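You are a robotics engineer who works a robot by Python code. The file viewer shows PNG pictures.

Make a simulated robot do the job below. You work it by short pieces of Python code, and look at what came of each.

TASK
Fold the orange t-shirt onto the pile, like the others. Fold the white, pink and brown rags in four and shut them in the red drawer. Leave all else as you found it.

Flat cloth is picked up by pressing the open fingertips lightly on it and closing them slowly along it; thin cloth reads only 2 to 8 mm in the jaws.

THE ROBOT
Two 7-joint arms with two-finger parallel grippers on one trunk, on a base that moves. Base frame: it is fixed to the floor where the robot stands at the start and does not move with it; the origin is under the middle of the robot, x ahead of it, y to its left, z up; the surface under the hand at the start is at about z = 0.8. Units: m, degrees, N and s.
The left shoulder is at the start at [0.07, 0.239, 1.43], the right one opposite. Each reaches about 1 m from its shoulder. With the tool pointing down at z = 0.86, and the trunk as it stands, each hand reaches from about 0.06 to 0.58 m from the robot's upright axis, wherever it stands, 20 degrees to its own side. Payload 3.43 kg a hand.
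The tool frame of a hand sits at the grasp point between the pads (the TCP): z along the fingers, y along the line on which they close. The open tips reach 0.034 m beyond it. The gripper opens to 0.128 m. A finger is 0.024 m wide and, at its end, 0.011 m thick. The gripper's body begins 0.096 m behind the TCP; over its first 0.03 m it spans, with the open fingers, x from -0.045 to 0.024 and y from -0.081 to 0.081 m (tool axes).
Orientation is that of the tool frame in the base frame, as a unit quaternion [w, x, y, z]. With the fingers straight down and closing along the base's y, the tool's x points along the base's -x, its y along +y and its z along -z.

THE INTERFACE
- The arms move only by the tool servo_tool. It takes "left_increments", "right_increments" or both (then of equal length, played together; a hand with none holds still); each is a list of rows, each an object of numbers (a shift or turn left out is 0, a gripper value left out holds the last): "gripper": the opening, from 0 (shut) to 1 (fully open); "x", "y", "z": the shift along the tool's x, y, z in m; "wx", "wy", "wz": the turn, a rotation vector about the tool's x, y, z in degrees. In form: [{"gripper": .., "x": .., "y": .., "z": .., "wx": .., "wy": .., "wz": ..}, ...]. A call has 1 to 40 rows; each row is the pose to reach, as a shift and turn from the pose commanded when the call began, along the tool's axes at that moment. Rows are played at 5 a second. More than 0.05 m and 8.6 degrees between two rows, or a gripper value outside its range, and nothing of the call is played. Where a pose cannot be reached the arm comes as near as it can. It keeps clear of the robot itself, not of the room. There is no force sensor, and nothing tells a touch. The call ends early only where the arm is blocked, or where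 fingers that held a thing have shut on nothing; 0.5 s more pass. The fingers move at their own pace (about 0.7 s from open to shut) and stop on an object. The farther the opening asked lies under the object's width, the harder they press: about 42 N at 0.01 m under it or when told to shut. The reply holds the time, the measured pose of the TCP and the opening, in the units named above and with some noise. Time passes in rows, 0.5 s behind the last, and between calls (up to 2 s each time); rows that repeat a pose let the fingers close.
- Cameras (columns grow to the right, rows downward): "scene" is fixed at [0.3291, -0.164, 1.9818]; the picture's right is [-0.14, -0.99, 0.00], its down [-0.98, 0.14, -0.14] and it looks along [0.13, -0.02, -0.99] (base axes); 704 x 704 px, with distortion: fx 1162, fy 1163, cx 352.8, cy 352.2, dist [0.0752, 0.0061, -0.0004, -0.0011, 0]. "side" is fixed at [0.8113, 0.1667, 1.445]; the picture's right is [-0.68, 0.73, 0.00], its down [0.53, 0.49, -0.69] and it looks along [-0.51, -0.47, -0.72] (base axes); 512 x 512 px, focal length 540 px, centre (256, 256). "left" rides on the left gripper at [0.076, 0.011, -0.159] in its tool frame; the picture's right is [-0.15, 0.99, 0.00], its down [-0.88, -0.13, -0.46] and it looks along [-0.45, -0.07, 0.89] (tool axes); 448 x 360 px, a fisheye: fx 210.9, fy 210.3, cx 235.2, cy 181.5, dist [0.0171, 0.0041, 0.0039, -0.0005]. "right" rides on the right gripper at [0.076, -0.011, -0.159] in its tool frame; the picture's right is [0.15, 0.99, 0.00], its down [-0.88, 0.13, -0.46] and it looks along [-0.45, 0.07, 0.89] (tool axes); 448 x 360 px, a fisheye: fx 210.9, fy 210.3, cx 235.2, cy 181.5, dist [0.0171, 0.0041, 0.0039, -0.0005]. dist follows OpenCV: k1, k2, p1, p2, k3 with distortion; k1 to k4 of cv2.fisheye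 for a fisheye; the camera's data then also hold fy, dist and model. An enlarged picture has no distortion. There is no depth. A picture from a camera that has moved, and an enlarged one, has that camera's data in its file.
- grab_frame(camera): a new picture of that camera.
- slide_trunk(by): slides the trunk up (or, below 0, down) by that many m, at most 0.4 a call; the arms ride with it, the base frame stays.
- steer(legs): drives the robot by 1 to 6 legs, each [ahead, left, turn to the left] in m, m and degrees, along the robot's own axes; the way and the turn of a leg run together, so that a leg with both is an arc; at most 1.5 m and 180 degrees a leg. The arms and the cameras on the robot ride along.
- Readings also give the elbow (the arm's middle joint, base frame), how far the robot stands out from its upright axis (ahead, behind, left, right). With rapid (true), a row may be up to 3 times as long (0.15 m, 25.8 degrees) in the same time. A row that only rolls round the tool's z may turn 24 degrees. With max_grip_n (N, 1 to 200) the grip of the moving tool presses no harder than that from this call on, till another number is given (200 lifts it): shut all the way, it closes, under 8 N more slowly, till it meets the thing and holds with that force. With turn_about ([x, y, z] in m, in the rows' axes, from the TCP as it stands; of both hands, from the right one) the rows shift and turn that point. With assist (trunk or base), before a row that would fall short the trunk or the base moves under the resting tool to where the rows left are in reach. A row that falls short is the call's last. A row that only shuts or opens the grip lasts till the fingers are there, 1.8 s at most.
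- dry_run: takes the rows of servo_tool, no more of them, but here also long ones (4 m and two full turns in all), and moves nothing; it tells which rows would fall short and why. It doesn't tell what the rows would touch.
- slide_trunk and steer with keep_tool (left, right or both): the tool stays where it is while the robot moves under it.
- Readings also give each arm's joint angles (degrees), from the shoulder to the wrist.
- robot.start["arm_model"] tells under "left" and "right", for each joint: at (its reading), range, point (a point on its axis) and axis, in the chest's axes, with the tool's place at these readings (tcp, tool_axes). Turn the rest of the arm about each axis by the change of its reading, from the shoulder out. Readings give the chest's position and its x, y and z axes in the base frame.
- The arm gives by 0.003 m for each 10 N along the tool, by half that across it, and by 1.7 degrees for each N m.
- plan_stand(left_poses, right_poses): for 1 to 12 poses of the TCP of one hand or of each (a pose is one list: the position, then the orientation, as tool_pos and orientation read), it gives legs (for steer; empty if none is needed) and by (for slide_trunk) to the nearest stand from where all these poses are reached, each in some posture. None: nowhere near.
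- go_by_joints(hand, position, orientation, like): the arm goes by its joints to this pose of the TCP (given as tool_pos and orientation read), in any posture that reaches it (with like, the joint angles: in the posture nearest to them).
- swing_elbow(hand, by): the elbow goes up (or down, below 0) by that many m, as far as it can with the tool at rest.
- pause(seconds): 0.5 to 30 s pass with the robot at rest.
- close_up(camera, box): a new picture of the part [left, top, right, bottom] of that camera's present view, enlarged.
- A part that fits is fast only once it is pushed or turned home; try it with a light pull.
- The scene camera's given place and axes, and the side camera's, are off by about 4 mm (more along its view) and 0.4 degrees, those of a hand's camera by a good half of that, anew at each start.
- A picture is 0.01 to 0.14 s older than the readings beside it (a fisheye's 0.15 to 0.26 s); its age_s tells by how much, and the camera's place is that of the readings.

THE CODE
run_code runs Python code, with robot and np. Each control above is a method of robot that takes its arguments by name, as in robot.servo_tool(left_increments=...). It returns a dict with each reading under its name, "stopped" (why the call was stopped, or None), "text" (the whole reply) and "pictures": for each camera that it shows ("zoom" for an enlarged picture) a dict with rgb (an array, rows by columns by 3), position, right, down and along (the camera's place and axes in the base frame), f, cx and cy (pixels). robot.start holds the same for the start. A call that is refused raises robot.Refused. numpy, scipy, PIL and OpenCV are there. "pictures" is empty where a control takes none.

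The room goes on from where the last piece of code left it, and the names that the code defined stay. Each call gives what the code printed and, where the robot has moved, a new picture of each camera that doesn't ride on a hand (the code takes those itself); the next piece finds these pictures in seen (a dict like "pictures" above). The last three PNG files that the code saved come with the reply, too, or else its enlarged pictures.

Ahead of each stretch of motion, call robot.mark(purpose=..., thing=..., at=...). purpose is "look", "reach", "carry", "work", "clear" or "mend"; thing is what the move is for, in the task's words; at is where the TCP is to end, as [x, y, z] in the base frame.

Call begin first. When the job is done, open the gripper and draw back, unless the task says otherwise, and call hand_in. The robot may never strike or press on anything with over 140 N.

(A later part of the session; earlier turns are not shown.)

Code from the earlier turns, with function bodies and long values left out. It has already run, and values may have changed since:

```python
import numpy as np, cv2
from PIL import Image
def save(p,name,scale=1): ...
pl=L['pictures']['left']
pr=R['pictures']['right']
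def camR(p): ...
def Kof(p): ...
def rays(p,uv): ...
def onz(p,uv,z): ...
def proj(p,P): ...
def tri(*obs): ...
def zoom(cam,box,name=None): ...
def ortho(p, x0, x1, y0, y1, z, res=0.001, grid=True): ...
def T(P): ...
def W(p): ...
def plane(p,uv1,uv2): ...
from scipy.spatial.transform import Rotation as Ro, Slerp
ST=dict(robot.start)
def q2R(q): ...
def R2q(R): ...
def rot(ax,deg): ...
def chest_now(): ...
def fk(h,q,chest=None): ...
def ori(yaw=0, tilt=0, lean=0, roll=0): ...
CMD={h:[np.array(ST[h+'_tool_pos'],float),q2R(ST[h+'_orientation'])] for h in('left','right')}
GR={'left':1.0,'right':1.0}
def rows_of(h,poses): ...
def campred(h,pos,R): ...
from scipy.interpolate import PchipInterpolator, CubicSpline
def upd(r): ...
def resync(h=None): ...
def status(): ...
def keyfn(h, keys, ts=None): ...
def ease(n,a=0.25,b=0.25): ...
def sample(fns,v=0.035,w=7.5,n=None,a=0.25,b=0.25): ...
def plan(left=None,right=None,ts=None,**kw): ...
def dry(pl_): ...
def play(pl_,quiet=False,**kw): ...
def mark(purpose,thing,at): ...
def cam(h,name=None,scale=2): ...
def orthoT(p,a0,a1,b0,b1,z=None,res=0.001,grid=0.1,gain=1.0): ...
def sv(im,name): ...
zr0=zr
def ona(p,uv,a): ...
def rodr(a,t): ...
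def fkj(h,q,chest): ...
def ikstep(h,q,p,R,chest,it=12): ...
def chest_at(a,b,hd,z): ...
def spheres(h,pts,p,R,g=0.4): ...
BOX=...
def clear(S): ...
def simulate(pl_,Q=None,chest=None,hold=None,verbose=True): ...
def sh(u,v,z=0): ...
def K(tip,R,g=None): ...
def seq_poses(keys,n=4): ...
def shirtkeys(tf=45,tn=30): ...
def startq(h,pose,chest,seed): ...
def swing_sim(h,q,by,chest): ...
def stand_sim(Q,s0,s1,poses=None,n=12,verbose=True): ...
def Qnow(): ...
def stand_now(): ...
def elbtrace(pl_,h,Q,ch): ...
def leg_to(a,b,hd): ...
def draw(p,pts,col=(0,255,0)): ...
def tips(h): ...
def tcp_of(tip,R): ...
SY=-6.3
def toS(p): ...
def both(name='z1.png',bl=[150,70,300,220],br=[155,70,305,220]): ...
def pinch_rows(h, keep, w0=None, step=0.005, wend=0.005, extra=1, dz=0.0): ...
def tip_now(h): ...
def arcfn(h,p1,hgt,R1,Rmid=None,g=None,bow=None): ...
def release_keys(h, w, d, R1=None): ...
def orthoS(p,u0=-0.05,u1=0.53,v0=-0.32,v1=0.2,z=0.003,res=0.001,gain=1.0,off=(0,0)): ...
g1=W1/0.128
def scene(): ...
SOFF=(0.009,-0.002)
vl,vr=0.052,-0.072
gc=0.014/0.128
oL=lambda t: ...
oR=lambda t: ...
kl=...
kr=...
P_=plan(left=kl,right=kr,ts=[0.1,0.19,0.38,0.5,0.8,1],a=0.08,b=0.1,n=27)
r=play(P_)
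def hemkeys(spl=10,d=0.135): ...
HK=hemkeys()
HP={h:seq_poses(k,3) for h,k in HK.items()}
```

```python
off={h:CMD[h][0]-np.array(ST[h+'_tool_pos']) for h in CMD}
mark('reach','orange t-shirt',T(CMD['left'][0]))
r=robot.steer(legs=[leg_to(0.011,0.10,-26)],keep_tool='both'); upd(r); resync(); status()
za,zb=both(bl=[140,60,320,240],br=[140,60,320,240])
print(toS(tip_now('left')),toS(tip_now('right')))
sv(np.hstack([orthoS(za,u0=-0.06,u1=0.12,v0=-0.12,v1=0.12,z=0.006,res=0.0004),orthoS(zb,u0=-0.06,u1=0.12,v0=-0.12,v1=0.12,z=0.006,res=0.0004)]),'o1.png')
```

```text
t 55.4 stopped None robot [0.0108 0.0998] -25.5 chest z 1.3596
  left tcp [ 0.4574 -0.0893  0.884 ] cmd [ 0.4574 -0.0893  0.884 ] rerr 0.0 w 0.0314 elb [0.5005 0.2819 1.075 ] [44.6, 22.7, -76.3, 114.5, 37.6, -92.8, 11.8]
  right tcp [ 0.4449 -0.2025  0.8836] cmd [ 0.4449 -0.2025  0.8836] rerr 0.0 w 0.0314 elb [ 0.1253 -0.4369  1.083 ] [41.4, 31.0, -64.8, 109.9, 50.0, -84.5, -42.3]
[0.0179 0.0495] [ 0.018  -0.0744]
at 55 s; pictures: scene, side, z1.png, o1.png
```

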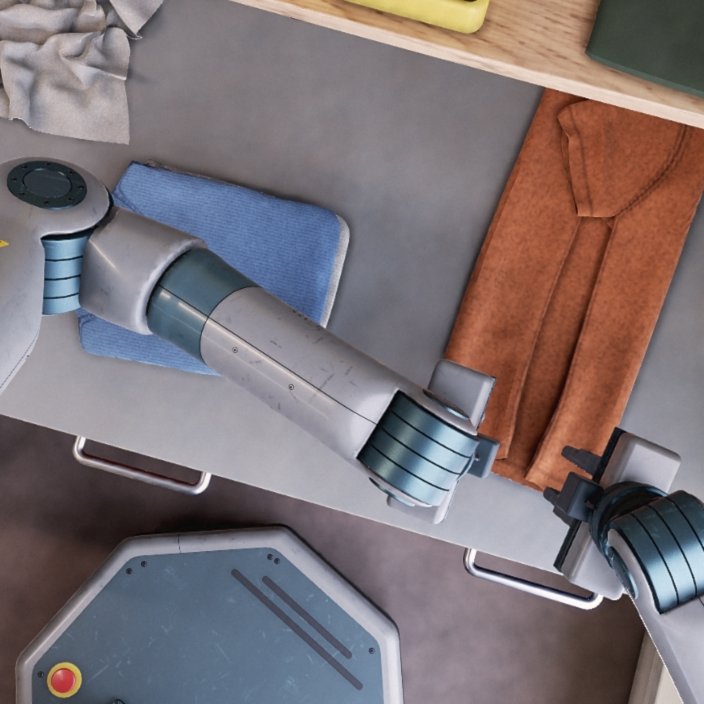

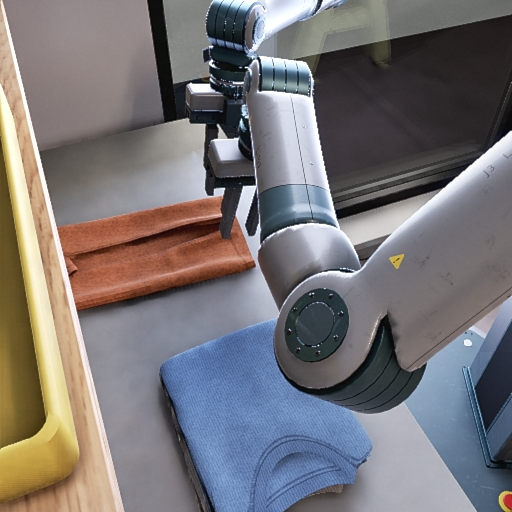

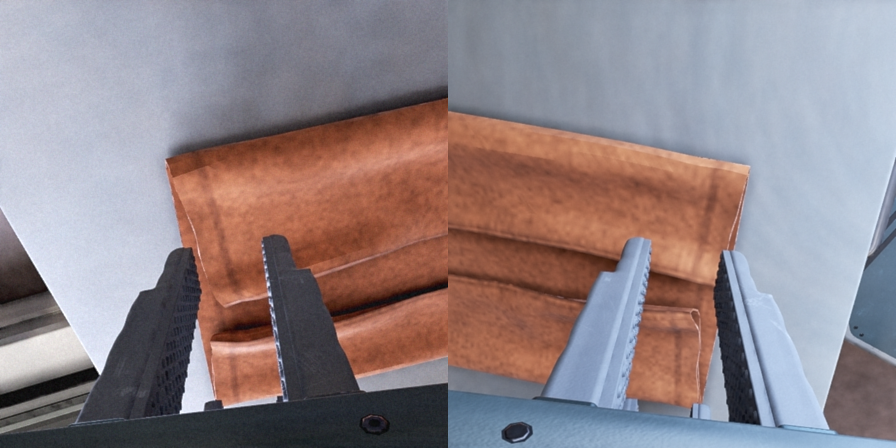

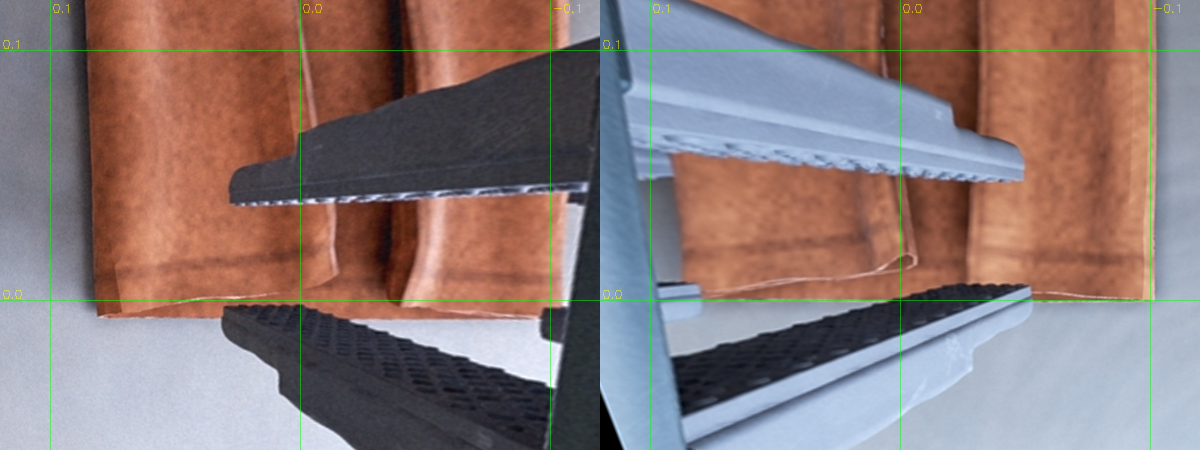

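```python
CF={'left':(0.0035,0.001),'right':(0.0016,0.0003)}
def fix(p,h):
    q=dict(p); q['position']=np.array(p['position'])+CF[h][0]*np.array(p['right'])+CF[h][1]*np.array(p['down']); return q
_zoom0=zoom
def zoom(cam_,box,name=None):
    z=_zoom0(cam_,box,name); return fix(z,cam_) if cam_ in CF else z
_cam0=cam
def cam(h,name=None,scale=2): return fix(_cam0(h,name,scale),h)
W2=0.033; g2=W2/0.128
vl,vr=0.052,-0.073
P_=plan(left=[K(sh(.0125,vl,.018),oL(10),g2),K(sh(.0125,vl,0.001),oL(10),g2)],right=[K(sh(.0125,vr,.018),oR(10),g2),K(sh(.0125,vr,0.001),oR(10),g2)],ts=[0.6,1],n=6,a=0.15,b=0.5)
mark('reach','orange t-shirt',T(P_['left'][-1][0]))
r=play(P_)
za,zb=both('z0.png')
```

```text
t 57.6 stopped None robot [0.0108 0.0998] -25.5 chest z 1.3597
  left tcp [ 0.4539 -0.0863  0.8394] cmd [ 0.4522 -0.086   0.8349] rerr 0.2 w 0.0326 elb [0.4857 0.2906 1.059 ] [41.4, 22.9, -78.2, 110.3, 33.5, -87.5, 10.3]
  right tcp [ 0.4393 -0.2006  0.8396] cmd [ 0.4396 -0.2003  0.8349] rerr 0.5 w 0.0311 elb [ 0.1155 -0.4271  1.068 ] [38.7, 30.4, -66.5, 105.6, 47.4, -80.2, -44.4]
at 58 s; pictures: scene, side, z0.png
```

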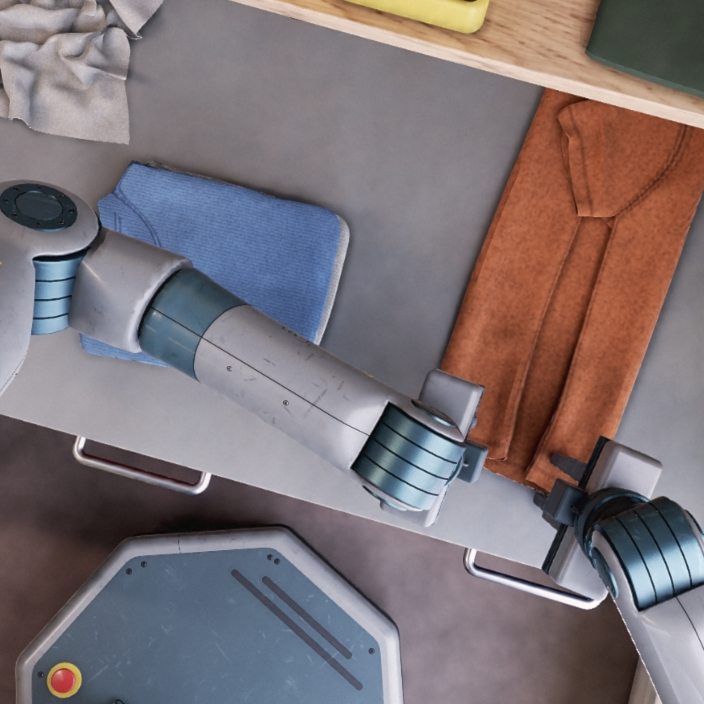

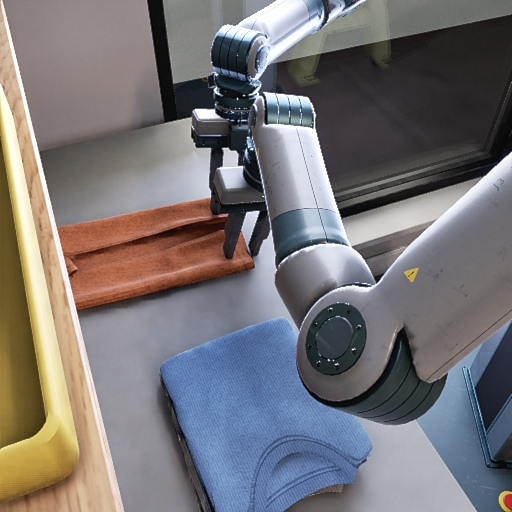

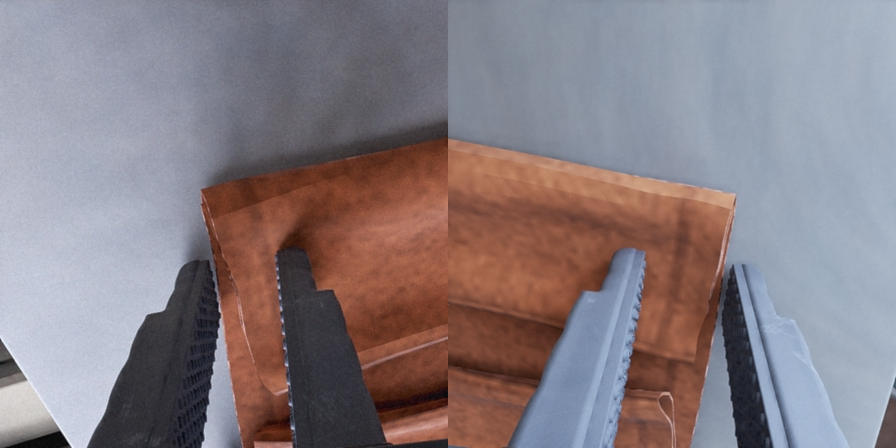

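```python
def hem_close(h,v,o):
    out=[(W(tcp_of(sh(.0125,v,0.0005),o(5))),o(5),g2)]
    for w in(0.028,0.023,0.018,0.013,0.008,0,0):
        out.append((W(tcp_of(sh(.0125+(W2-max(w,0.006))/2,v,0.0005),o(5))),o(5),w/0.128))
    return out
mark('work','orange t-shirt',T(CMD['left'][0]))
r=play(dict(left=hem_close('left',vl,oL),right=hem_close('right',vr,oR)))
za,zb=both(bl=[190,100,280,190],br=[175,100,265,190])
print(toS(tip_now('left')),toS(tip_now('right')))
```

```text
t 59.5 stopped None robot [0.0108 0.0998] -25.5 chest z 1.3597
  left tcp [ 0.4673 -0.088   0.8381] cmd [ 0.4686 -0.0878  0.8348] rerr 0.3 w 0.0052 elb [0.4929 0.2917 1.066 ] [42.5, 23.5, -76.0, 106.7, 40.5, -84.8, 5.9]
  right tcp [ 0.4555 -0.2017  0.8385] cmd [ 0.4559 -0.2022  0.8348] rerr 0.3 w 0.0059 elb [ 0.1409 -0.4179  1.073 ] [41.4, 27.6, -66.6, 99.8, 52.0, -82.5, -47.3]
[0.026 0.052] [ 0.026 -0.073]
at 60 s; pictures: scene, side, z1.png
```

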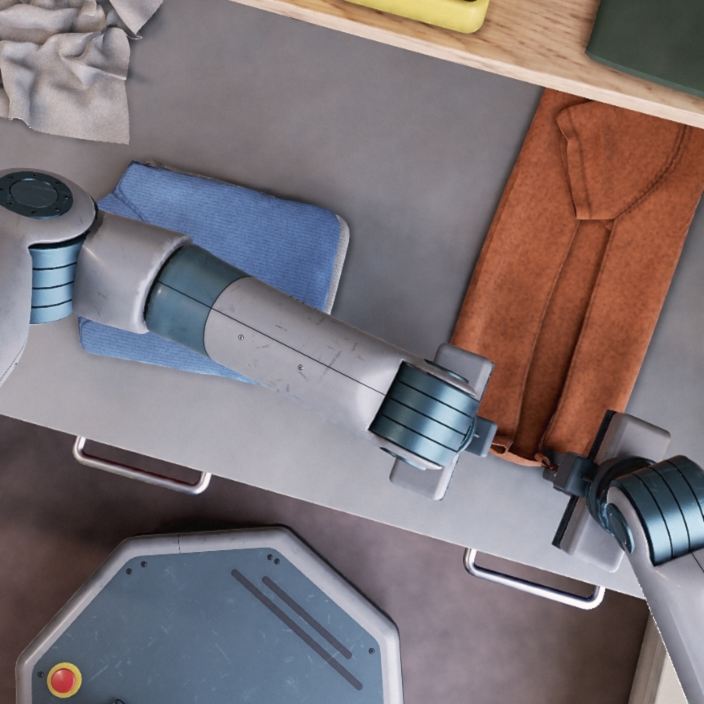

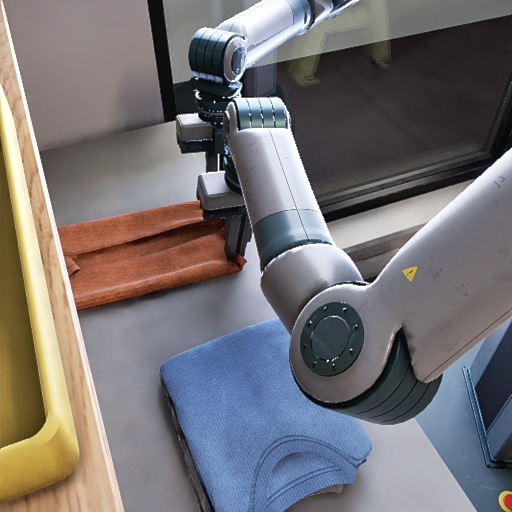

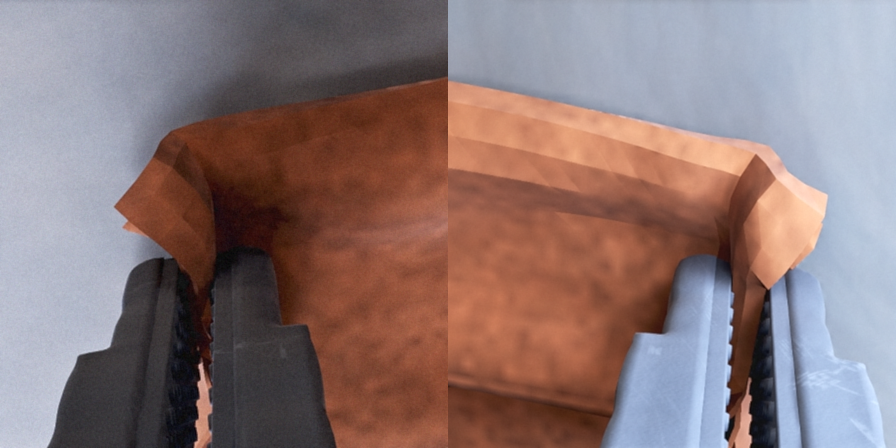

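```python
def hemarc(v,o):
    ks=[K(sh(0.0,v,0.022),o(5)),K(sh(-0.085,v,0.03),o(4)),K(sh(-0.104,v,0.045),o(3))]
    for ph,t in((35,4),(60,9),(90,18),(120,29),(148,30)):
        a=np.radians(ph); ks.append(K(sh(0.1025-0.208*np.cos(a),v,0.015+0.152*np.sin(a)),o(t)))
    return ks
P_=plan(left=hemarc(vl,oL),right=hemarc(vr,oR),v=0.026,a=0.1,b=0.12)
simulate(P_); dry(P_)
```

```text
Traceback (most recent call last):
  File "code42", line 7, in <module>
    P_=plan(left=hemarc(vl,oL),right=hemarc(vr,oR),v=0.026,a=0.1,b=0.12)
  File "code8", line 44, in plan
    return sample(fns,**kw)
  File "code8", line 34, in sample
    out={h:[f(min(s,1.0)) for s in ease(m,a,b)] for h,f in fns.items()}; ok=True
            ~^^^^^^^^^^^^
  File "code8", line 26, in <lambda>
    return lambda s:(W(fp(s)),fr(np.clip(s,0,1)).as_matrix(),float(np.interp(s,ts,G)))
                              ~~^^^^^^^^^^^^^^^^
ValueError: Interpolation times must be within the range [0.0, 0.9999999999999999], both inclusive.
at 60 s; pictures: none, as the robot has not moved
```

```python
def keyfn(h,keys,ts=None):
    P=[CMD[h][0]];Rs=[CMD[h][1]];G=[GR[h]]
    for k in keys:
        P.append(W(k[0]) if k[0] is not None else P[-1]); Rs.append(k[1] if len(k)>1 and k[1] is not None else Rs[-1]); G.append(k[2] if len(k)>2 and k[2] is not None else G[-1])
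    P=np.array(P); rr=Ro.from_matrix(np.array(Rs))
    if ts is None:
        d=np.maximum(np.linalg.norm(np.diff(P,axis=0),axis=1)/0.05,np.degrees((rr[:-1].inv()*rr[1:]).magnitude())/10)+0.15
        ts=np.r_[0,np.cumsum(d)]/d.sum()
    else: ts=np.r_[0,ts]
    ts[-1]=1.0
    fp=PchipInterpolator(ts,T(P)); fr=Slerp(ts,rr)
    return lambda s:(W(fp(s)),fr(np.clip(s,0,1)).as_matrix(),float(np.interp(s,ts,G)))
def common_ts(ks):
    d=0
    for h,keys in ks.items():
        P=[CMD[h][0]];Rs=[CMD[h][1]]
        for k in keys: P.append(W(k[0]) if k[0] is not None else P[-1]); Rs.append(k[1] if len(k)>1 and k[1] is not None else Rs[-1])
        rr=Ro.from_matrix(np.array(Rs)); d=np.maximum(d,np.maximum(np.linalg.norm(np.diff(np.array(P),axis=0),axis=1)/0.05,np.degrees((rr[:-1].inv()*rr[1:]).magnitude())/10)+0.15)
    return np.cumsum(d)/d.sum()
def plan(left=None,right=None,ts=None,**kw):
    ks={h:k for h,k in(('left',left),('right',right)) if k is not None}
    if ts is None and len(ks)==2 and not any(callable(k) for k in ks.values()) and len(left)==len(right): ts=common_ts(ks)
    return sample({h:(k if callable(k) else keyfn(h,k,ts)) for h,k in ks.items()},**kw)
P_=plan(left=hemarc(vl,oL),right=hemarc(vr,oR),v=0.026,a=0.1,b=0.12)
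simulate(P_); print(elbtrace(P_,'right',Qnow(),chest_now())[:,1].min())
```

```text
sim 28 rows: {'left lim': (10.101, 12, 'j6'), 'left shelf': (0.021, 24, 'body'), 'right shelf': (0.032, 25, 'body'), 'right wall': (0.003, 9, 'up'), 'arms': (0.041, 27, 'motor/motor')}
   left [ 56.  24. -74.  90.  30. -78.  -4.] elbow [0.5472 0.2718 1.1404]
   right [ 53.  14. -62.  74.  44. -64. -56.] elbow [ 0.2498 -0.3643  1.1201]
-0.4617764360864954
at 60 s; pictures: none, as the robot has not moved
```

```python
def hemarc(v,o):
    ks=[K(sh(0.0,v,0.022),o(5)),K(sh(-0.085,v,0.03),o(4)),K(sh(-0.104,v,0.045),o(3))]
    for ph,t in((35,4),(60,10),(90,22),(120,35),(150,35)):
        a=np.radians(ph); ks.append(K(sh(0.1025-0.208*np.cos(a),v,0.013+0.148*np.sin(a)),o(t)))
    return ks
P_=plan(left=hemarc(vl,oL),right=hemarc(vr,oR),v=0.026,a=0.1,b=0.12)
simulate(P_)
mark('work','orange t-shirt',T(P_['left'][-1][0]))
r=play(P_)
za,zb=both(bl=[60,0,420,360],br=[40,0,400,360])
sv(np.hstack([orthoS(scene(),off=SOFF,z=0.008,u0=-0.1),orthoS(cam('left'),z=0.006,gain=1.2,u0=-0.1),orthoS(cam('right'),z=0.006,u0=-0.1)]),'o1.png')
```

```text
sim 27 rows: {'left lim': (10.339, 12, 'j6'), 'left shelf': (0.04, 24, 'body'), 'right wall': (0.004, 10, 'up'), 'arms': (0.038, 24, 'motor/motor')}
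   left [ 55.  24. -77.  91.  24. -76.   1.] elbow [0.5442 0.2721 1.1355]
   right [ 51.  15. -62.  76.  38. -59. -53.] elbow [ 0.2357 -0.3655  1.1058]
t 66.3 stopped None robot [0.0108 0.0998] -25.5 chest z 1.3598
  left tcp [ 0.7079 -0.114   0.9151] cmd [ 0.7071 -0.1151  0.9153] rerr 0.1 w 0.0048 elb [0.5489 0.2717 1.142 ] [56.4, 24.4, -79.0, 91.8, 24.3, -76.3, 3.0]
  right tcp [ 0.6957 -0.225   0.9157] cmd [ 0.6947 -0.2275  0.9153] rerr 0.1 w 0.0056 elb [ 0.2389 -0.3675  1.107 ] [51.0, 15.1, -62.9, 77.5, 37.7, -59.7, -51.5]
at 66 s; pictures: scene, side, z1.png, o1.png
```

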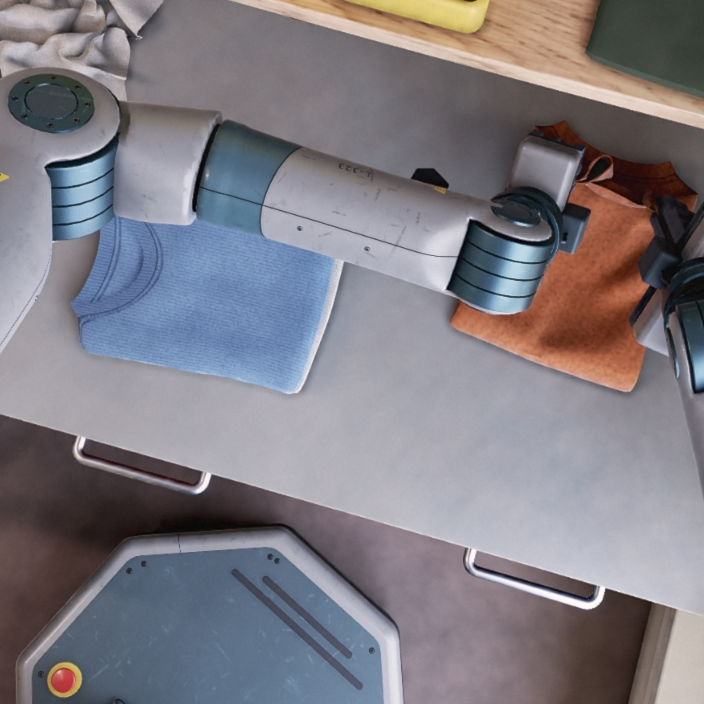

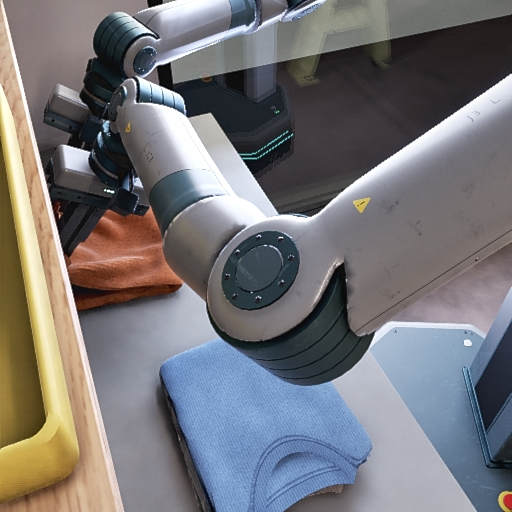

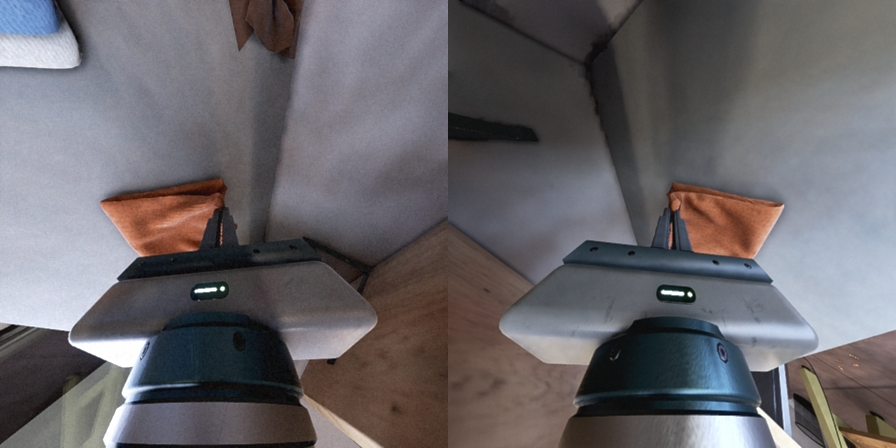

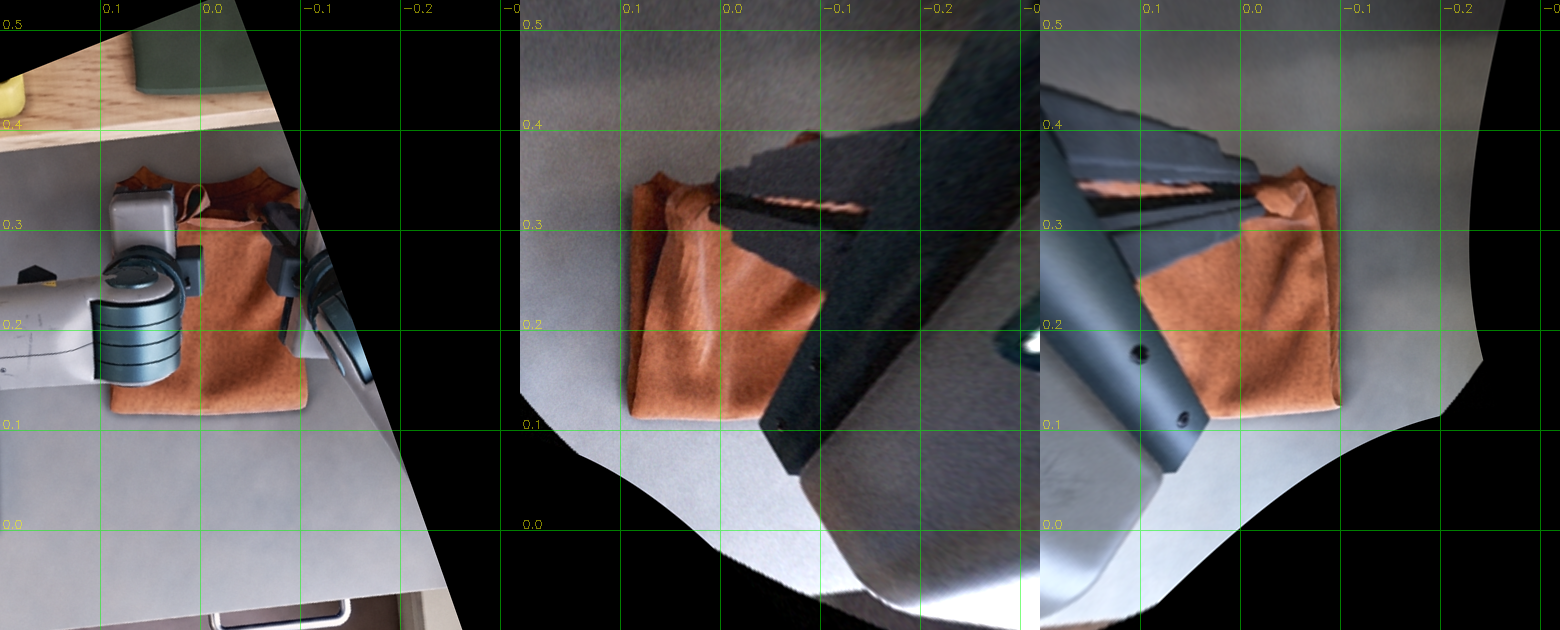

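```python
P_=plan(left=[K(sh(.302,vl,0.05),oL(31)),K(sh(.307,vl,0.02),oL(27))],right=[K(sh(.302,vr,0.05),oR(31)),K(sh(.307,vr,0.02),oR(27))],v=0.018,a=0.15,b=0.4)
simulate(P_)
mark('work','orange t-shirt',T(P_['left'][-1][0]))
r=play(P_)
za,zb=both(bl=[110,60,300,250],br=[160,60,350,250])
sv(np.hstack([orthoS(scene(),off=SOFF,z=0.01,u0=0.05,u1=0.42,v0=-0.15,v1=0.15,res=0.0006)]),'o1.png')
```

```text
sim 5 rows: {'arms': (0.039, 0, 'motor/motor')}
   left [ 56.  21. -79.  75.  34. -65.  -7.] elbow [0.5449 0.2518 1.1324]
   right [ 54.   7. -64.  54.  48. -55. -66.] elbow [ 0.282  -0.3208  1.118 ]
t 68.0 stopped None robot [0.0108 0.0998] -25.5 chest z 1.3599
  left tcp [ 0.7363 -0.1161  0.8515] cmd [ 0.7354 -0.1178  0.8507] rerr 0.3 w 0.0048 elb [0.5409 0.2529 1.131 ] [55.0, 21.5, -77.8, 76.3, 33.1, -65.4, -6.5]
  right tcp [ 0.7235 -0.2289  0.8519] cmd [ 0.7229 -0.231   0.8507] rerr 0.1 w 0.0056 elb [ 0.2817 -0.3188  1.118 ] [53.6, 6.8, -63.9, 54.8, 47.0, -55.2, -64.6]
at 68 s; pictures: scene, side, z1.png, o1.png
```

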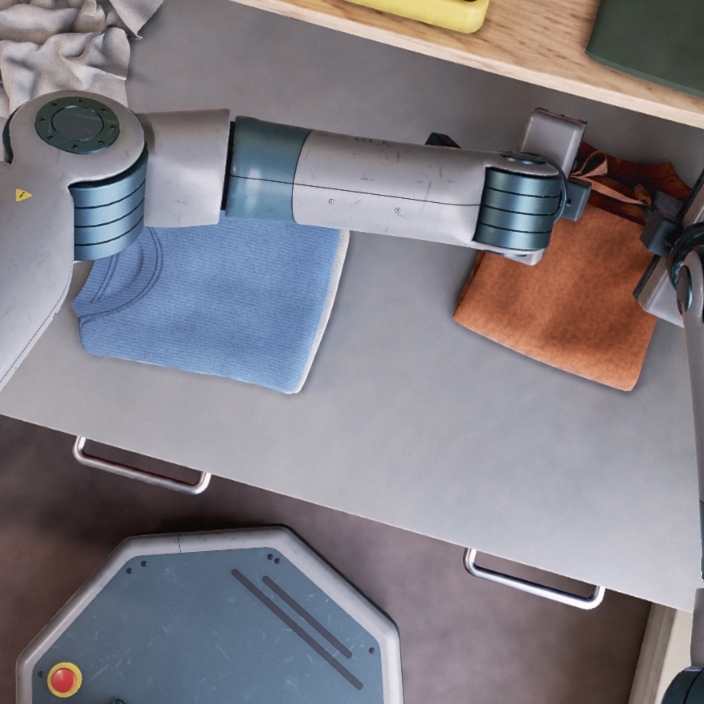

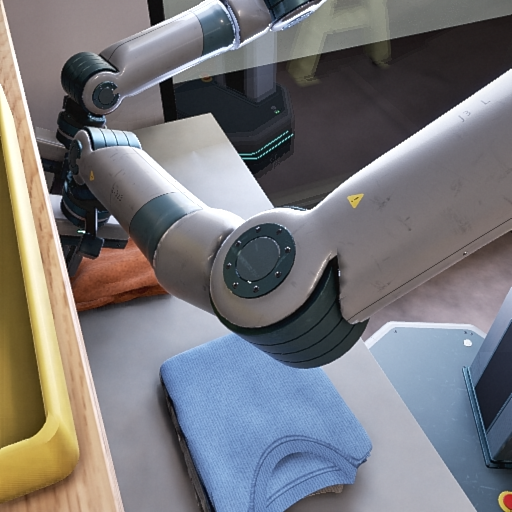

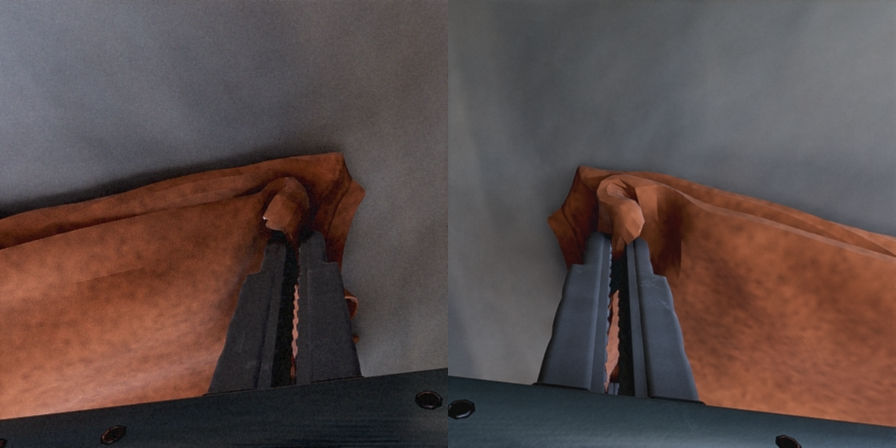

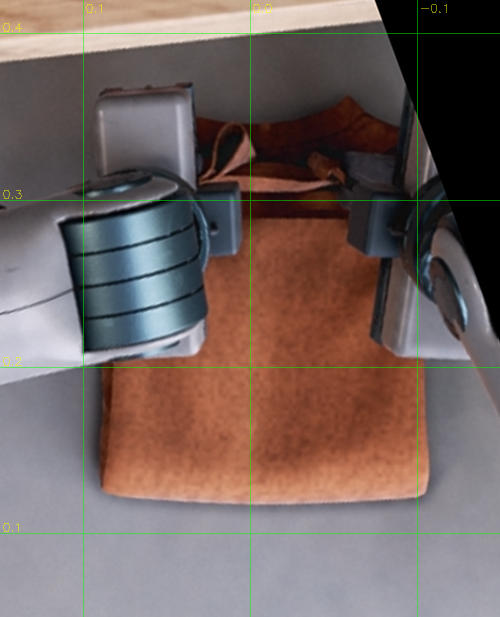

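```python
def rel_keys(v,o):
    return [K(sh(.325,v,0.026),o(27),0.04/0.128),K(sh(.372,v,0.0255),o(30),0.04/0.128),K(sh(.36,v,0.055),o(38),0.04/0.128),K(sh(.26,v,0.085),o(38),0.05/0.128)]
P_=plan(left=rel_keys(vl,oL),right=rel_keys(vr,oR),ts=[0.25,0.58,0.72,1],n=15,a=0.1,b=0.15)
simulate(P_)
mark('clear','orange t-shirt',T(P_['left'][-1][0]))
r=play(P_)
za,zb=both(bl=[130,60,350,280],br=[120,60,340,280])
sv(np.hstack([orthoS(scene(),off=SOFF,z=0.01,u0=0.05,u1=0.42,v0=-0.15,v1=0.15,res=0.0006)]),'o1.png')
```

```text
sim 15 rows: {'left shelf': (0.028, 7, 'fore'), 'right shelf': (0.044, 7, 'wrist'), 'arms': (0.036, 11, 'motor/motor')}
   left [ 54.  24. -80.  96.  19. -80.   6.] elbow [0.5431 0.2757 1.1278]
   right [ 48.  19. -64.  84.  34. -58. -47.] elbow [ 0.2117 -0.3841  1.0953]
t 71.8 stopped None robot [0.0108 0.0998] -25.5 chest z 1.3594
  left tcp [ 0.6842 -0.1113  0.9113] cmd [ 0.6832 -0.1127  0.9123] rerr 0.1 w 0.0496 elb [0.5392 0.2763 1.125 ] [53.6, 24.3, -79.1, 96.1, 18.1, -79.6, 6.1]
  right tcp [ 0.6717 -0.223   0.9118] cmd [ 0.6708 -0.2246  0.9123] rerr 0.3 w 0.0496 elb [ 0.212  -0.3784  1.089 ] [47.4, 18.1, -62.8, 84.6, 31.7, -59.1, -47.0]
at 72 s; pictures: scene, side, z1.png, o1.png
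```

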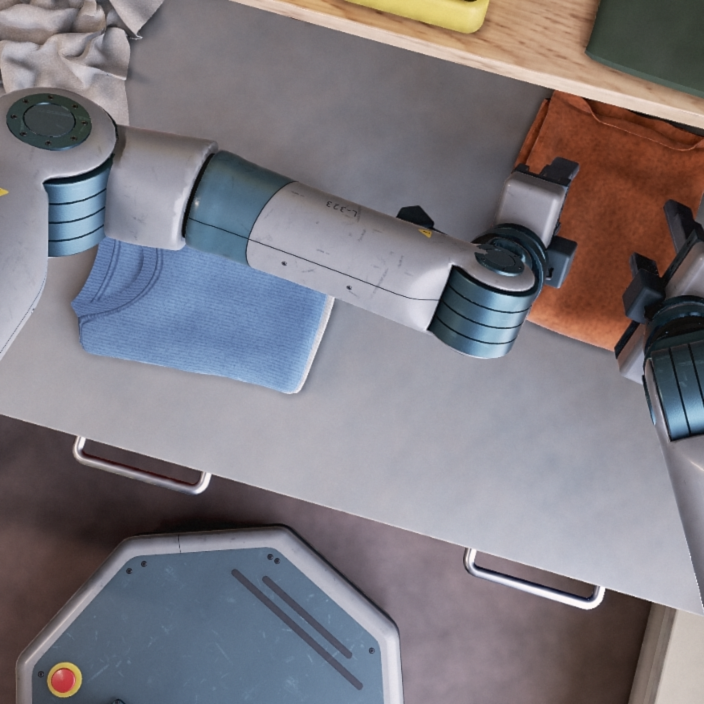

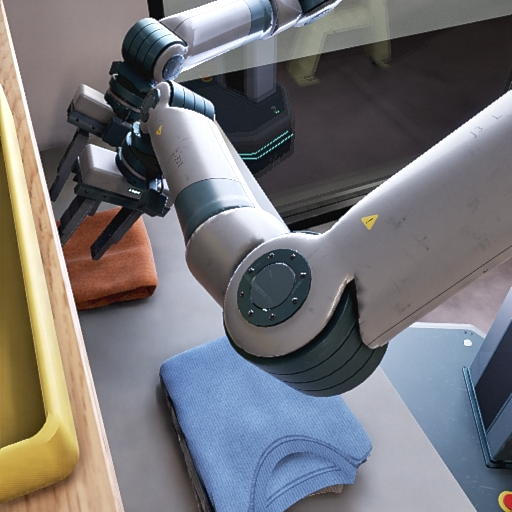

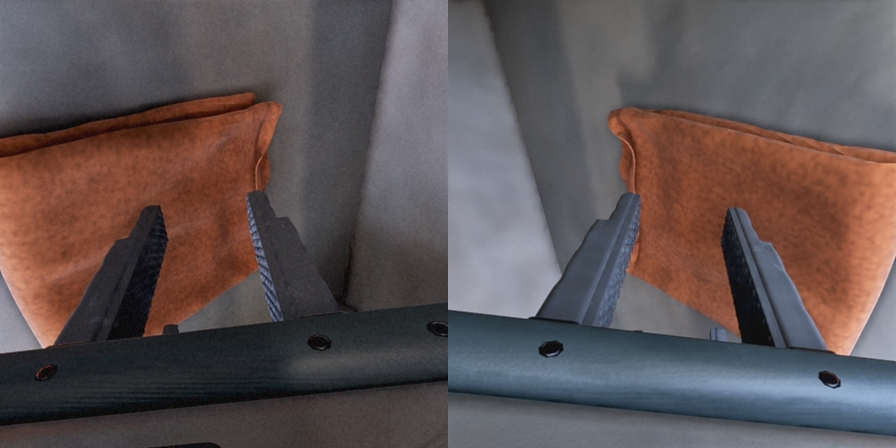

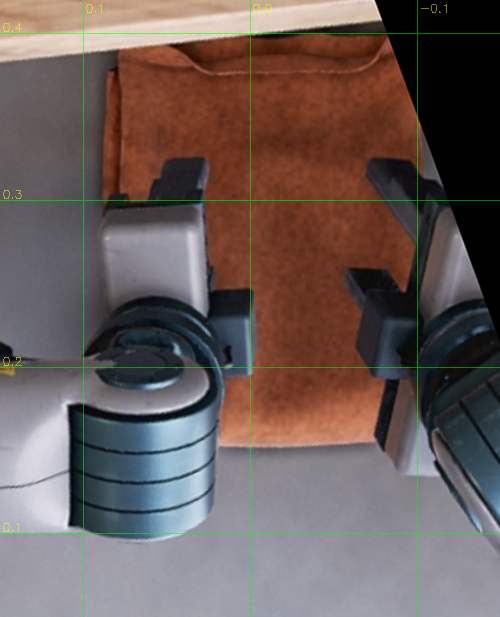

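```python
print(T(onz(zr0[3],[(322,297),(275,318),(440,375),(447,220)],0.0)))
print(T(onz(pl,np.array([(800,113),(893,118),(880,145),(830,345),(890,385)])/2,0.0)))
sv(np.hstack([orthoT(pl,-0.5,1.3,0.4,2.2,z=0.0,res=0.003,grid=0.2,gain=1.8),orthoT(pr,-0.5,1.3,0.4,2.2,z=0.0,res=0.003,grid=0.2,gain=1.5)]),'o1.png')
im=Image.fromarray(np.clip(pl['rgb'][:260,330:].astype(float)*1.8,0,255).astype(np.uint8)).resize((118*4,260*4),Image.LANCZOS)
im2=Image.fromarray(np.clip(pr['rgb'][20:280,330:].astype(float)*1.5,0,255).astype(np.uint8)).resize((118*4,260*4),Image.LANCZOS)
sv(np.hstack([np.array(im),np.array(im2)]),'a.png')
```

```text
[[1.0723 1.659  0.    ]
 [1.1044 1.5741 0.    ]
 [1.3922 2.4805 0.    ]
 [0.9559 1.7853 0.    ]]
[[-0.0216  1.008   0.    ]
 [-0.254   1.4307  0.    ]
 [-0.1266  1.4017  0.    ]
 [ 0.6114  1.5657  0.    ]
 [ 0.643   2.148   0.    ]]
at 72 s; pictures: o1.png, a.png
```

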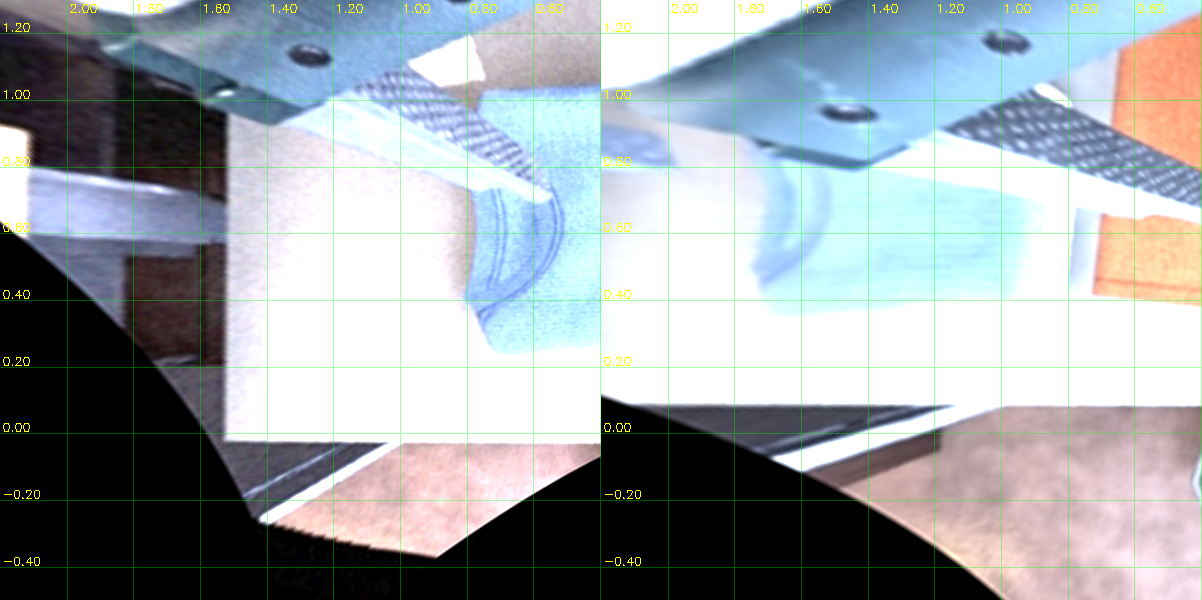

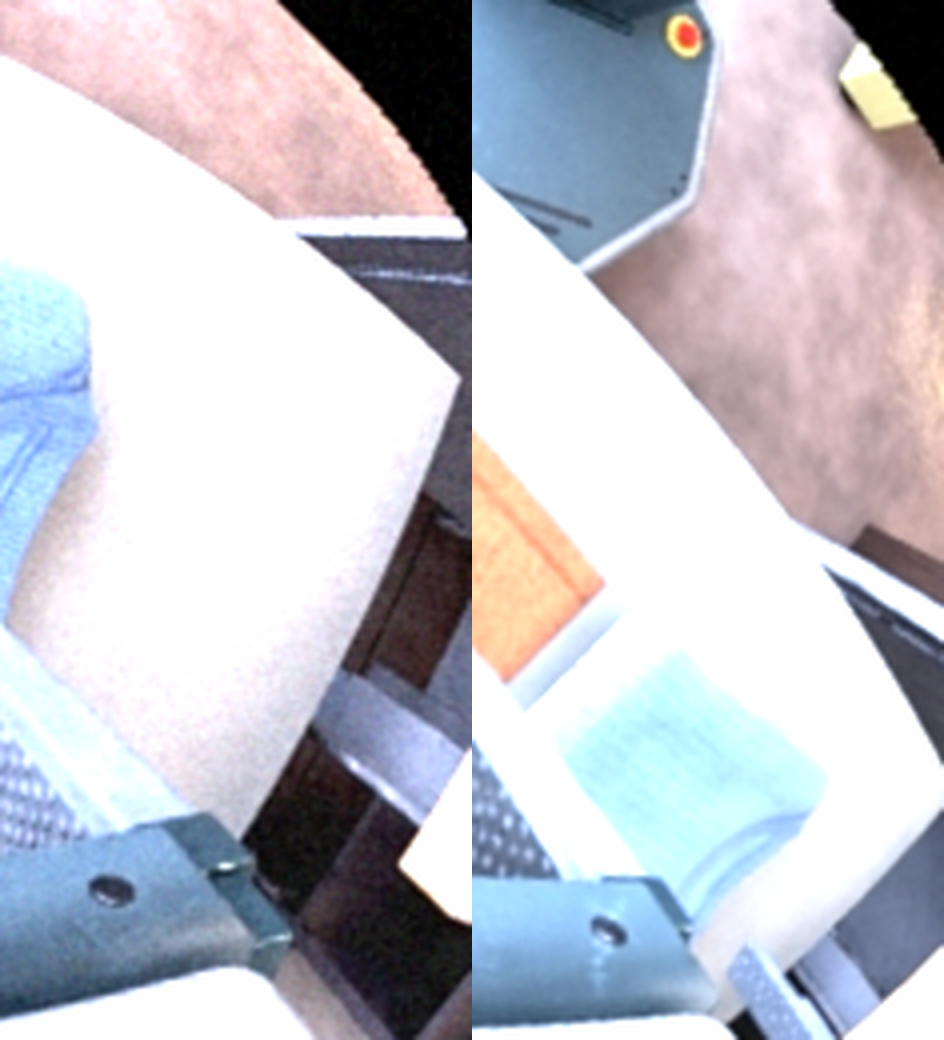

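```python
BOX['leftf']=([0.15,0.62,0],[1.1,1.5,2.0])
for by in(0,-0.06,-0.12):
    Q0=Qnow()
    if by: Q0['left'],tr=swing_sim('left',Q0['left'],by,chest_now()); print('swing',by,Q0['left'].round(),tr[-1])
    P_=plan(left=[((0.62,0.05,1.0),ori(-5,45,-4,45)),((0.62,0.28,1.0),ori(12,50))],right=[K(sh(.2,-0.03,0.08),ori(SY,28,5,-90)),K(sh(.16,-0.007,0.06),ori(SY,22,0,-90))])
    Q1,_=simulate(P_,Q0); print(elbtrace(P_,'left',Q0,chest_now())[:,1].max())
    for park in((0.55,0.47,0.95),(0.45,0.47,0.9)):
        P2=dict(left=seq_poses([((np.array([0.62,0.28,1.0])),ori(12,50)),(np.array(park),ori(10,45))],6))
        Q2,_=simulate(P2,Q1)
```

```text
sim 17 rows: {'left lim': (3.89, 16, 'j4'), 'left leftf': (-0.02, 16, 'up'), 'arms': (0.039, 0, 'motor/motor')}
   left [  14.   61.  -45.  140.    0. -102.   93.] elbow [0.4073 0.58   1.1395]
   right [ 48.  15. -69.  93.  33. -83. -42.] elbow [ 0.2295 -0.3558  1.0868]
0.5800417508230719
sim 6 rows: {'left ik': (-0.009, 1, ''), 'left lim': (3.267, 3, 'j4'), 'left leftf': (-0.06, 1, 'up')}
   left [-15.  96. -53. 137. -15. -69. 133.] elbow [0.3891 0.6638 1.372 ]
sim 6 rows: {'left ik': (-0.022, 2, ''), 'left lim': (3.045, 4, 'j4'), 'left leftf': (-0.06, 1, 'up')}
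   left [-24.  86. -60. 138. -31. -81. 136.] elbow [0.3584 0.6748 1.2997]
swing -0.06 [ 42.  20. -62.  96.  10. -83.  -8.] [0.4929 0.2739 1.0631]
sim 17 rows: {'left lim': (3.889, 16, 'j4'), 'left leftf': (0.03, 16, 'up'), 'arms': (0.039, 0, 'motor/motor')}
   left [  -4.   41.  -15.  140.   -8. -100.   65.] elbow [0.3076 0.5295 1.0271]
   right [ 48.  15. -69.  93.  33. -83. -42.] elbow [ 0.2295 -0.3558  1.0868]
0.5295094710982894
sim 6 rows: {'left ik': (-0.009, 1, ''), 'left lim': (3.265, 3, 'j4'), 'left leftf': (-0.06, 2, 'up')}
   left [-56.  52.  22. 137.   3. -63.  76.] elbow [0.1571 0.6833 1.1936]
sim 6 rows: {'left ik': (-0.022, 2, ''), 'left lim': (3.045, 4, 'j4'), 'left leftf': (-0.06, 2, 'up')}
   left [-62.  35.  17. 138. -11. -54.  70.] elbow [0.0276 0.6408 1.1691]
swing -0.12 [ 30.  11. -41.  96.  -1. -85. -27.] [0.417  0.2411 1.0026]
sim 17 rows: {'left lim': (3.888, 16, 'j4'), 'arms': (0.039, 0, 'motor/motor')}
   left [ -6.  11.   8. 140. -15. -93.  29.] elbow [0.2081 0.3692 0.9381]
   right [ 48.  15. -69.  93.  33. -83. -42.] elbow [ 0.2295 -0.3558  1.0868]
0.3691920133358298
sim 6 rows: {'left ik': (-0.009, 1, ''), 'left lim': (3.267, 3, 'j4')}
   left [-35.  20.  36. 137.  16. -71.  27.] elbow [0.0681 0.5221 1.0175]
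sim 6 rows: {'left ik': (-0.022, 2, ''), 'left lim': (3.047, 4, 'j4')}
   left [-51.  11.  31. 138.   9. -53.  31.] elbow [-0.0498  0.5101  1.0737]
at 72 s; pictures: none, as the robot has not moved
```

```python
vc=-0.007
TRK=[K(sh(.165,vc,0.02),ori(SY,22,0,-90)),K(sh(.19,vc,0.012),ori(SY,50,0,-90)),K(sh(.13,vc,0.10),ori(SY,30,0,-90)),K(sh(.09,vc,0.27),ori(SY,5,8,-90)),
     K((0.53,0.05,1.13),ori(0,0,18,-45)),K((0.54,0.30,1.12),ori(3,0,25,0)),K((0.54,0.22,1.0),ori(3,0,35,0)),K((0.55,0.10,0.87),ori(3,0,48,0))]
TRP=dict(right=seq_poses(TRK,4))
for s1 in((0.0,0.03,-8,1.36),(0.0,0.06,-5,1.36)):
  for by in(0,-0.06,-0.1):
    print('=====',s1,by)
    Q0=Qnow()
    if by: Q0['left'],tr=swing_sim('left',Q0['left'],by,chest_now())
    Q0=stand_sim(Q0,stand_now(),s1); ch=chest_at(*s1)
    P_=plan(left=[((0.62,0.05,1.0),ori(-5,45,-4,45)),((0.60,0.28,1.0),ori(12,50))],right=[K(sh(.2,-0.03,0.08),ori(SY,28,5,-90)),K(sh(.16,-0.007,0.06),ori(SY,22,0,-90))])
    Q1,_=simulate(P_,Q0,ch)
    P2=dict(left=seq_poses([((np.array([0.60,0.28,1.0])),ori(12,50)),(np.array((0.5,0.47,0.93)),ori(10,45))],6))
    Q2,_=simulate(P2,Q1,ch)
    simulate(TRP,Q2,ch)
```

```text
===== (0.0, 0.03, -8, 1.36) 0
   left [ 56.  13. -83.  88.  21. -72.  -4.] elb [0.4615 0.2697 1.1279] min b 0.270 err 0.0001
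   right [ 39.  32. -56.  99.  24. -66. -32.] elb [ 0.2571 -0.4515  1.0785] min b -0.451 err 0.0000
   {'right wall': (np.float64(0.014), 'up', np.float64(1.0))}
sim 17 rows: {'left lim': (12.197, 15, 'j4'), 'left leftf': (0.015, 16, 'up'), 'right wall': (0.01, 0, 'up'), 'arms': (0.039, 0, 'motor/motor')}
   left [ 22.  49. -45. 132.   2. -92.  74.] elbow [0.2764 0.5448 1.0934]
   right [ 42.  25. -63. 104.  29. -90. -30.] elbow [ 0.2857 -0.4105  1.0714]
sim 6 rows: {'left lim': (10.467, 1, 'j4'), 'left leftf': (-0.06, 2, 'up')}
   left [ -8.  83. -40. 129.  -4. -56. 101.] elbow [0.1732 0.6744 1.2848]
sim 28 rows: {'right lim': (3.167, 11, 'j6'), 'right table': (0.026, 3, 'body'), 'right wall': (0.025, 10, 'up')}
   right [ 42.  15. -63.  83.  80. -61.  36.] elbow [ 0.3151 -0.3367  1.0588]
===== (0.0, 0.03, -8, 1.36) -0.06
   left [ 46.  10. -67.  88.  13. -75. -17.] elb [0.4187 0.2575 1.0718] min b 0.258 err 0.0001
   right [ 39.  32. -56.  99.  24. -66. -32.] elb [ 0.2571 -0.4515  1.0785] min b -0.451 err 0.0000
   {'right wall': (np.float64(0.014), 'up', np.float64(1.0))}
sim 17 rows: {'left lim': (12.196, 15, 'j4'), 'right wall': (0.01, 0, 'up'), 'arms': (0.039, 0, 'motor/motor')}
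   left [  8.  33. -21. 132.  -3. -92.  50.] elbow [0.2128 0.4665 1.0021]
   right [ 42.  25. -63. 104.  29. -90. -30.] elbow [ 0.2857 -0.4105  1.0714]
sim 6 rows: {'left lim': (10.465, 1, 'j4'), 'left leftf': (0.005, 5, 'fore')}
   left [-32.  54.   6. 129.  11. -58.  57.] elbow [0.0452 0.6185 1.1337]
sim 28 rows: {'right lim': (3.167, 11, 'j6'), 'right table': (0.026, 3, 'body'), 'right wall': (0.025, 10, 'up')}
   right [ 42.  15. -63.  83.  80. -61.  36.] elbow [ 0.3151 -0.3367  1.0588]
===== (0.0, 0.03, -8, 1.36) -0.1
   left [ 38.   6. -55.  88.   7. -77. -28.] elb [0.381  0.2356 1.0357] min b 0.236 err 0.0001
   right [ 39.  32. -56.  99.  24. -66. -32.] elb [ 0.2571 -0.4515  1.0785] min b -0.451 err 0.0000
   {'right wall': (np.float64(0.014), 'up', np.float64(1.0))}
sim 17 rows: {'left lim': (12.195, 15, 'j4'), 'right wall': (0.01, 0, 'up'), 'arms': (0.039, 0, 'motor/motor')}
   left [  4.  17.  -7. 132.  -8. -90.  31.] elbow [0.1761 0.3706 0.9528]
   right [ 42.  25. -63. 104.  29. -90. -30.] elbow [ 0.2857 -0.4105  1.0714]
sim 6 rows: {'left lim': (10.465, 1, 'j4')}
   left [-26.  33.  19. 129.  19. -65.  28.] elbow [0.0081 0.5142 1.0283]
sim 28 rows: {'right lim': (3.167, 11, 'j6'), 'right table': (0.026, 3, 'body'), 'right wall': (0.025, 10, 'up')}
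   right [ 42.  15. -63.  83.  80. -61.  36.] elbow [ 0.3151 -0.3367  1.0588]
===== (0.0, 0.06, -5, 1.36) 0
   left [ 57.   5. -84.  81.  21. -70.  -5.] elb [0.4498 0.2666 1.1296] min b 0.267 err 0.0000
   right [ 37.  38. -54. 101.  26. -64. -32.] elb [ 0.2533 -0.4475  1.0909] min b -0.448 err 0.0000
   {'right wall': (np.float64(0.017), 'up', np.float64(1.0))}
sim 17 rows: {'left lim': (14.511, 16, 'j4'), 'left leftf': (0.024, 16, 'up'), 'right wall': (0.014, 0, 'up'), 'arms': (0.039, 0, 'motor/motor')}
   left [ 25.  40. -47. 129.  -1. -95.  69.] elbow [0.276  0.5363 1.0603]
   right [ 40.  32. -61. 107.  31. -88. -29.] elbow [ 0.2833 -0.41    1.0817]
sim 6 rows: {'left lim': (11.068, 2, 'j4'), 'left leftf': (-0.06, 2, 'up')}
   left [ -3.  74. -39. 130.   1. -62.  87.] elbow [0.1421 0.6946 1.2185]
sim 28 rows: {'right lim': (4.047, 10, 'j6'), 'right table': (0.026, 3, 'body'), 'right wall': (0.031, 11, 'up')}
   right [ 32.  15. -45.  87.  72. -73.  33.] elbow [ 0.2818 -0.2934  1.0178]
===== (0.0, 0.06, -5, 1.36) -0.06
   left [ 47.   3. -69.  81.  13. -74. -18.] elb [0.4099 0.2545 1.078 ] min b 0.255 err 0.0000
   right [ 37.  38. -54. 101.  26. -64. -32.] elb [ 0.2533 -0.4475  1.0909] min b -0.448 err 0.0000
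   {'right wall': (np.float64(0.017), 'up', np.float64(1.0))}
sim 17 rows: {'left lim': (14.51, 16, 'j4'), 'right wall': (0.014, 0, 'up'), 'arms': (0.039, 0, 'motor/motor')}
   left [ 12.  26. -26. 129.  -7. -94.  47.] elbow [0.216  0.4566 0.9843]
   right [ 40.  32. -61. 107.  31. -88. -29.] elbow [ 0.2833 -0.41    1.0817]
sim 6 rows: {'left lim': (11.067, 2, 'j4'), 'left leftf': (-0.0, 5, 'fore')}
   left [-21.  50.  -3. 130.  10. -65.  53.] elbow [0.0472 0.6255 1.0919]
sim 28 rows: {'right lim': (4.047, 10, 'j6'), 'right table': (0.026, 3, 'body'), 'right wall': (0.031, 11, 'up')}
   right [ 32.  15. -45.  87.  72. -73.  33.] elbow [ 0.2818 -0.2934  1.0178]
===== (0.0, 0.06, -5, 1.36) -0.1
   left [ 40.  -1. -58.  81.   6. -75. -28.] elb [0.3747 0.2341 1.0455] min b 0.234 err 0.0000
   right [ 37.  38. -54. 101.  26. -64. -32.] elb [ 0.2533 -0.4475  1.0909] min b -0.448 err 0.0000
   {'right wall': (np.float64(0.017), 'up', np.float64(1.0))}
sim 17 rows: {'left lim': (14.509, 16, 'j4'), 'right wall': (0.014, 0, 'up'), 'arms': (0.039, 0, 'motor/motor')}
   left [  7.  12. -13. 129. -12. -91.  29.] elbow [0.1795 0.3684 0.9474]
   right [ 40.  32. -61. 107.  31. -88. -29.] elbow [ 0.2833 -0.41    1.0817]
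sim 6 rows: {'left lim': (11.067, 2, 'j4')}
   left [-20.  31.  11. 130.  14. -70.  28.] elbow [0.0161 0.5242 1.0057]
sim 28 rows: {'right lim': (4.047, 10, 'j6'), 'right table': (0.026, 3, 'body'), 'right wall': (0.031, 11, 'up')}
   right [ 32.  15. -45.  87.  72. -73.  33.] elbow [ 0.2818 -0.2934  1.0178]
at 72 s; pictures: none, as the robot has not moved
```

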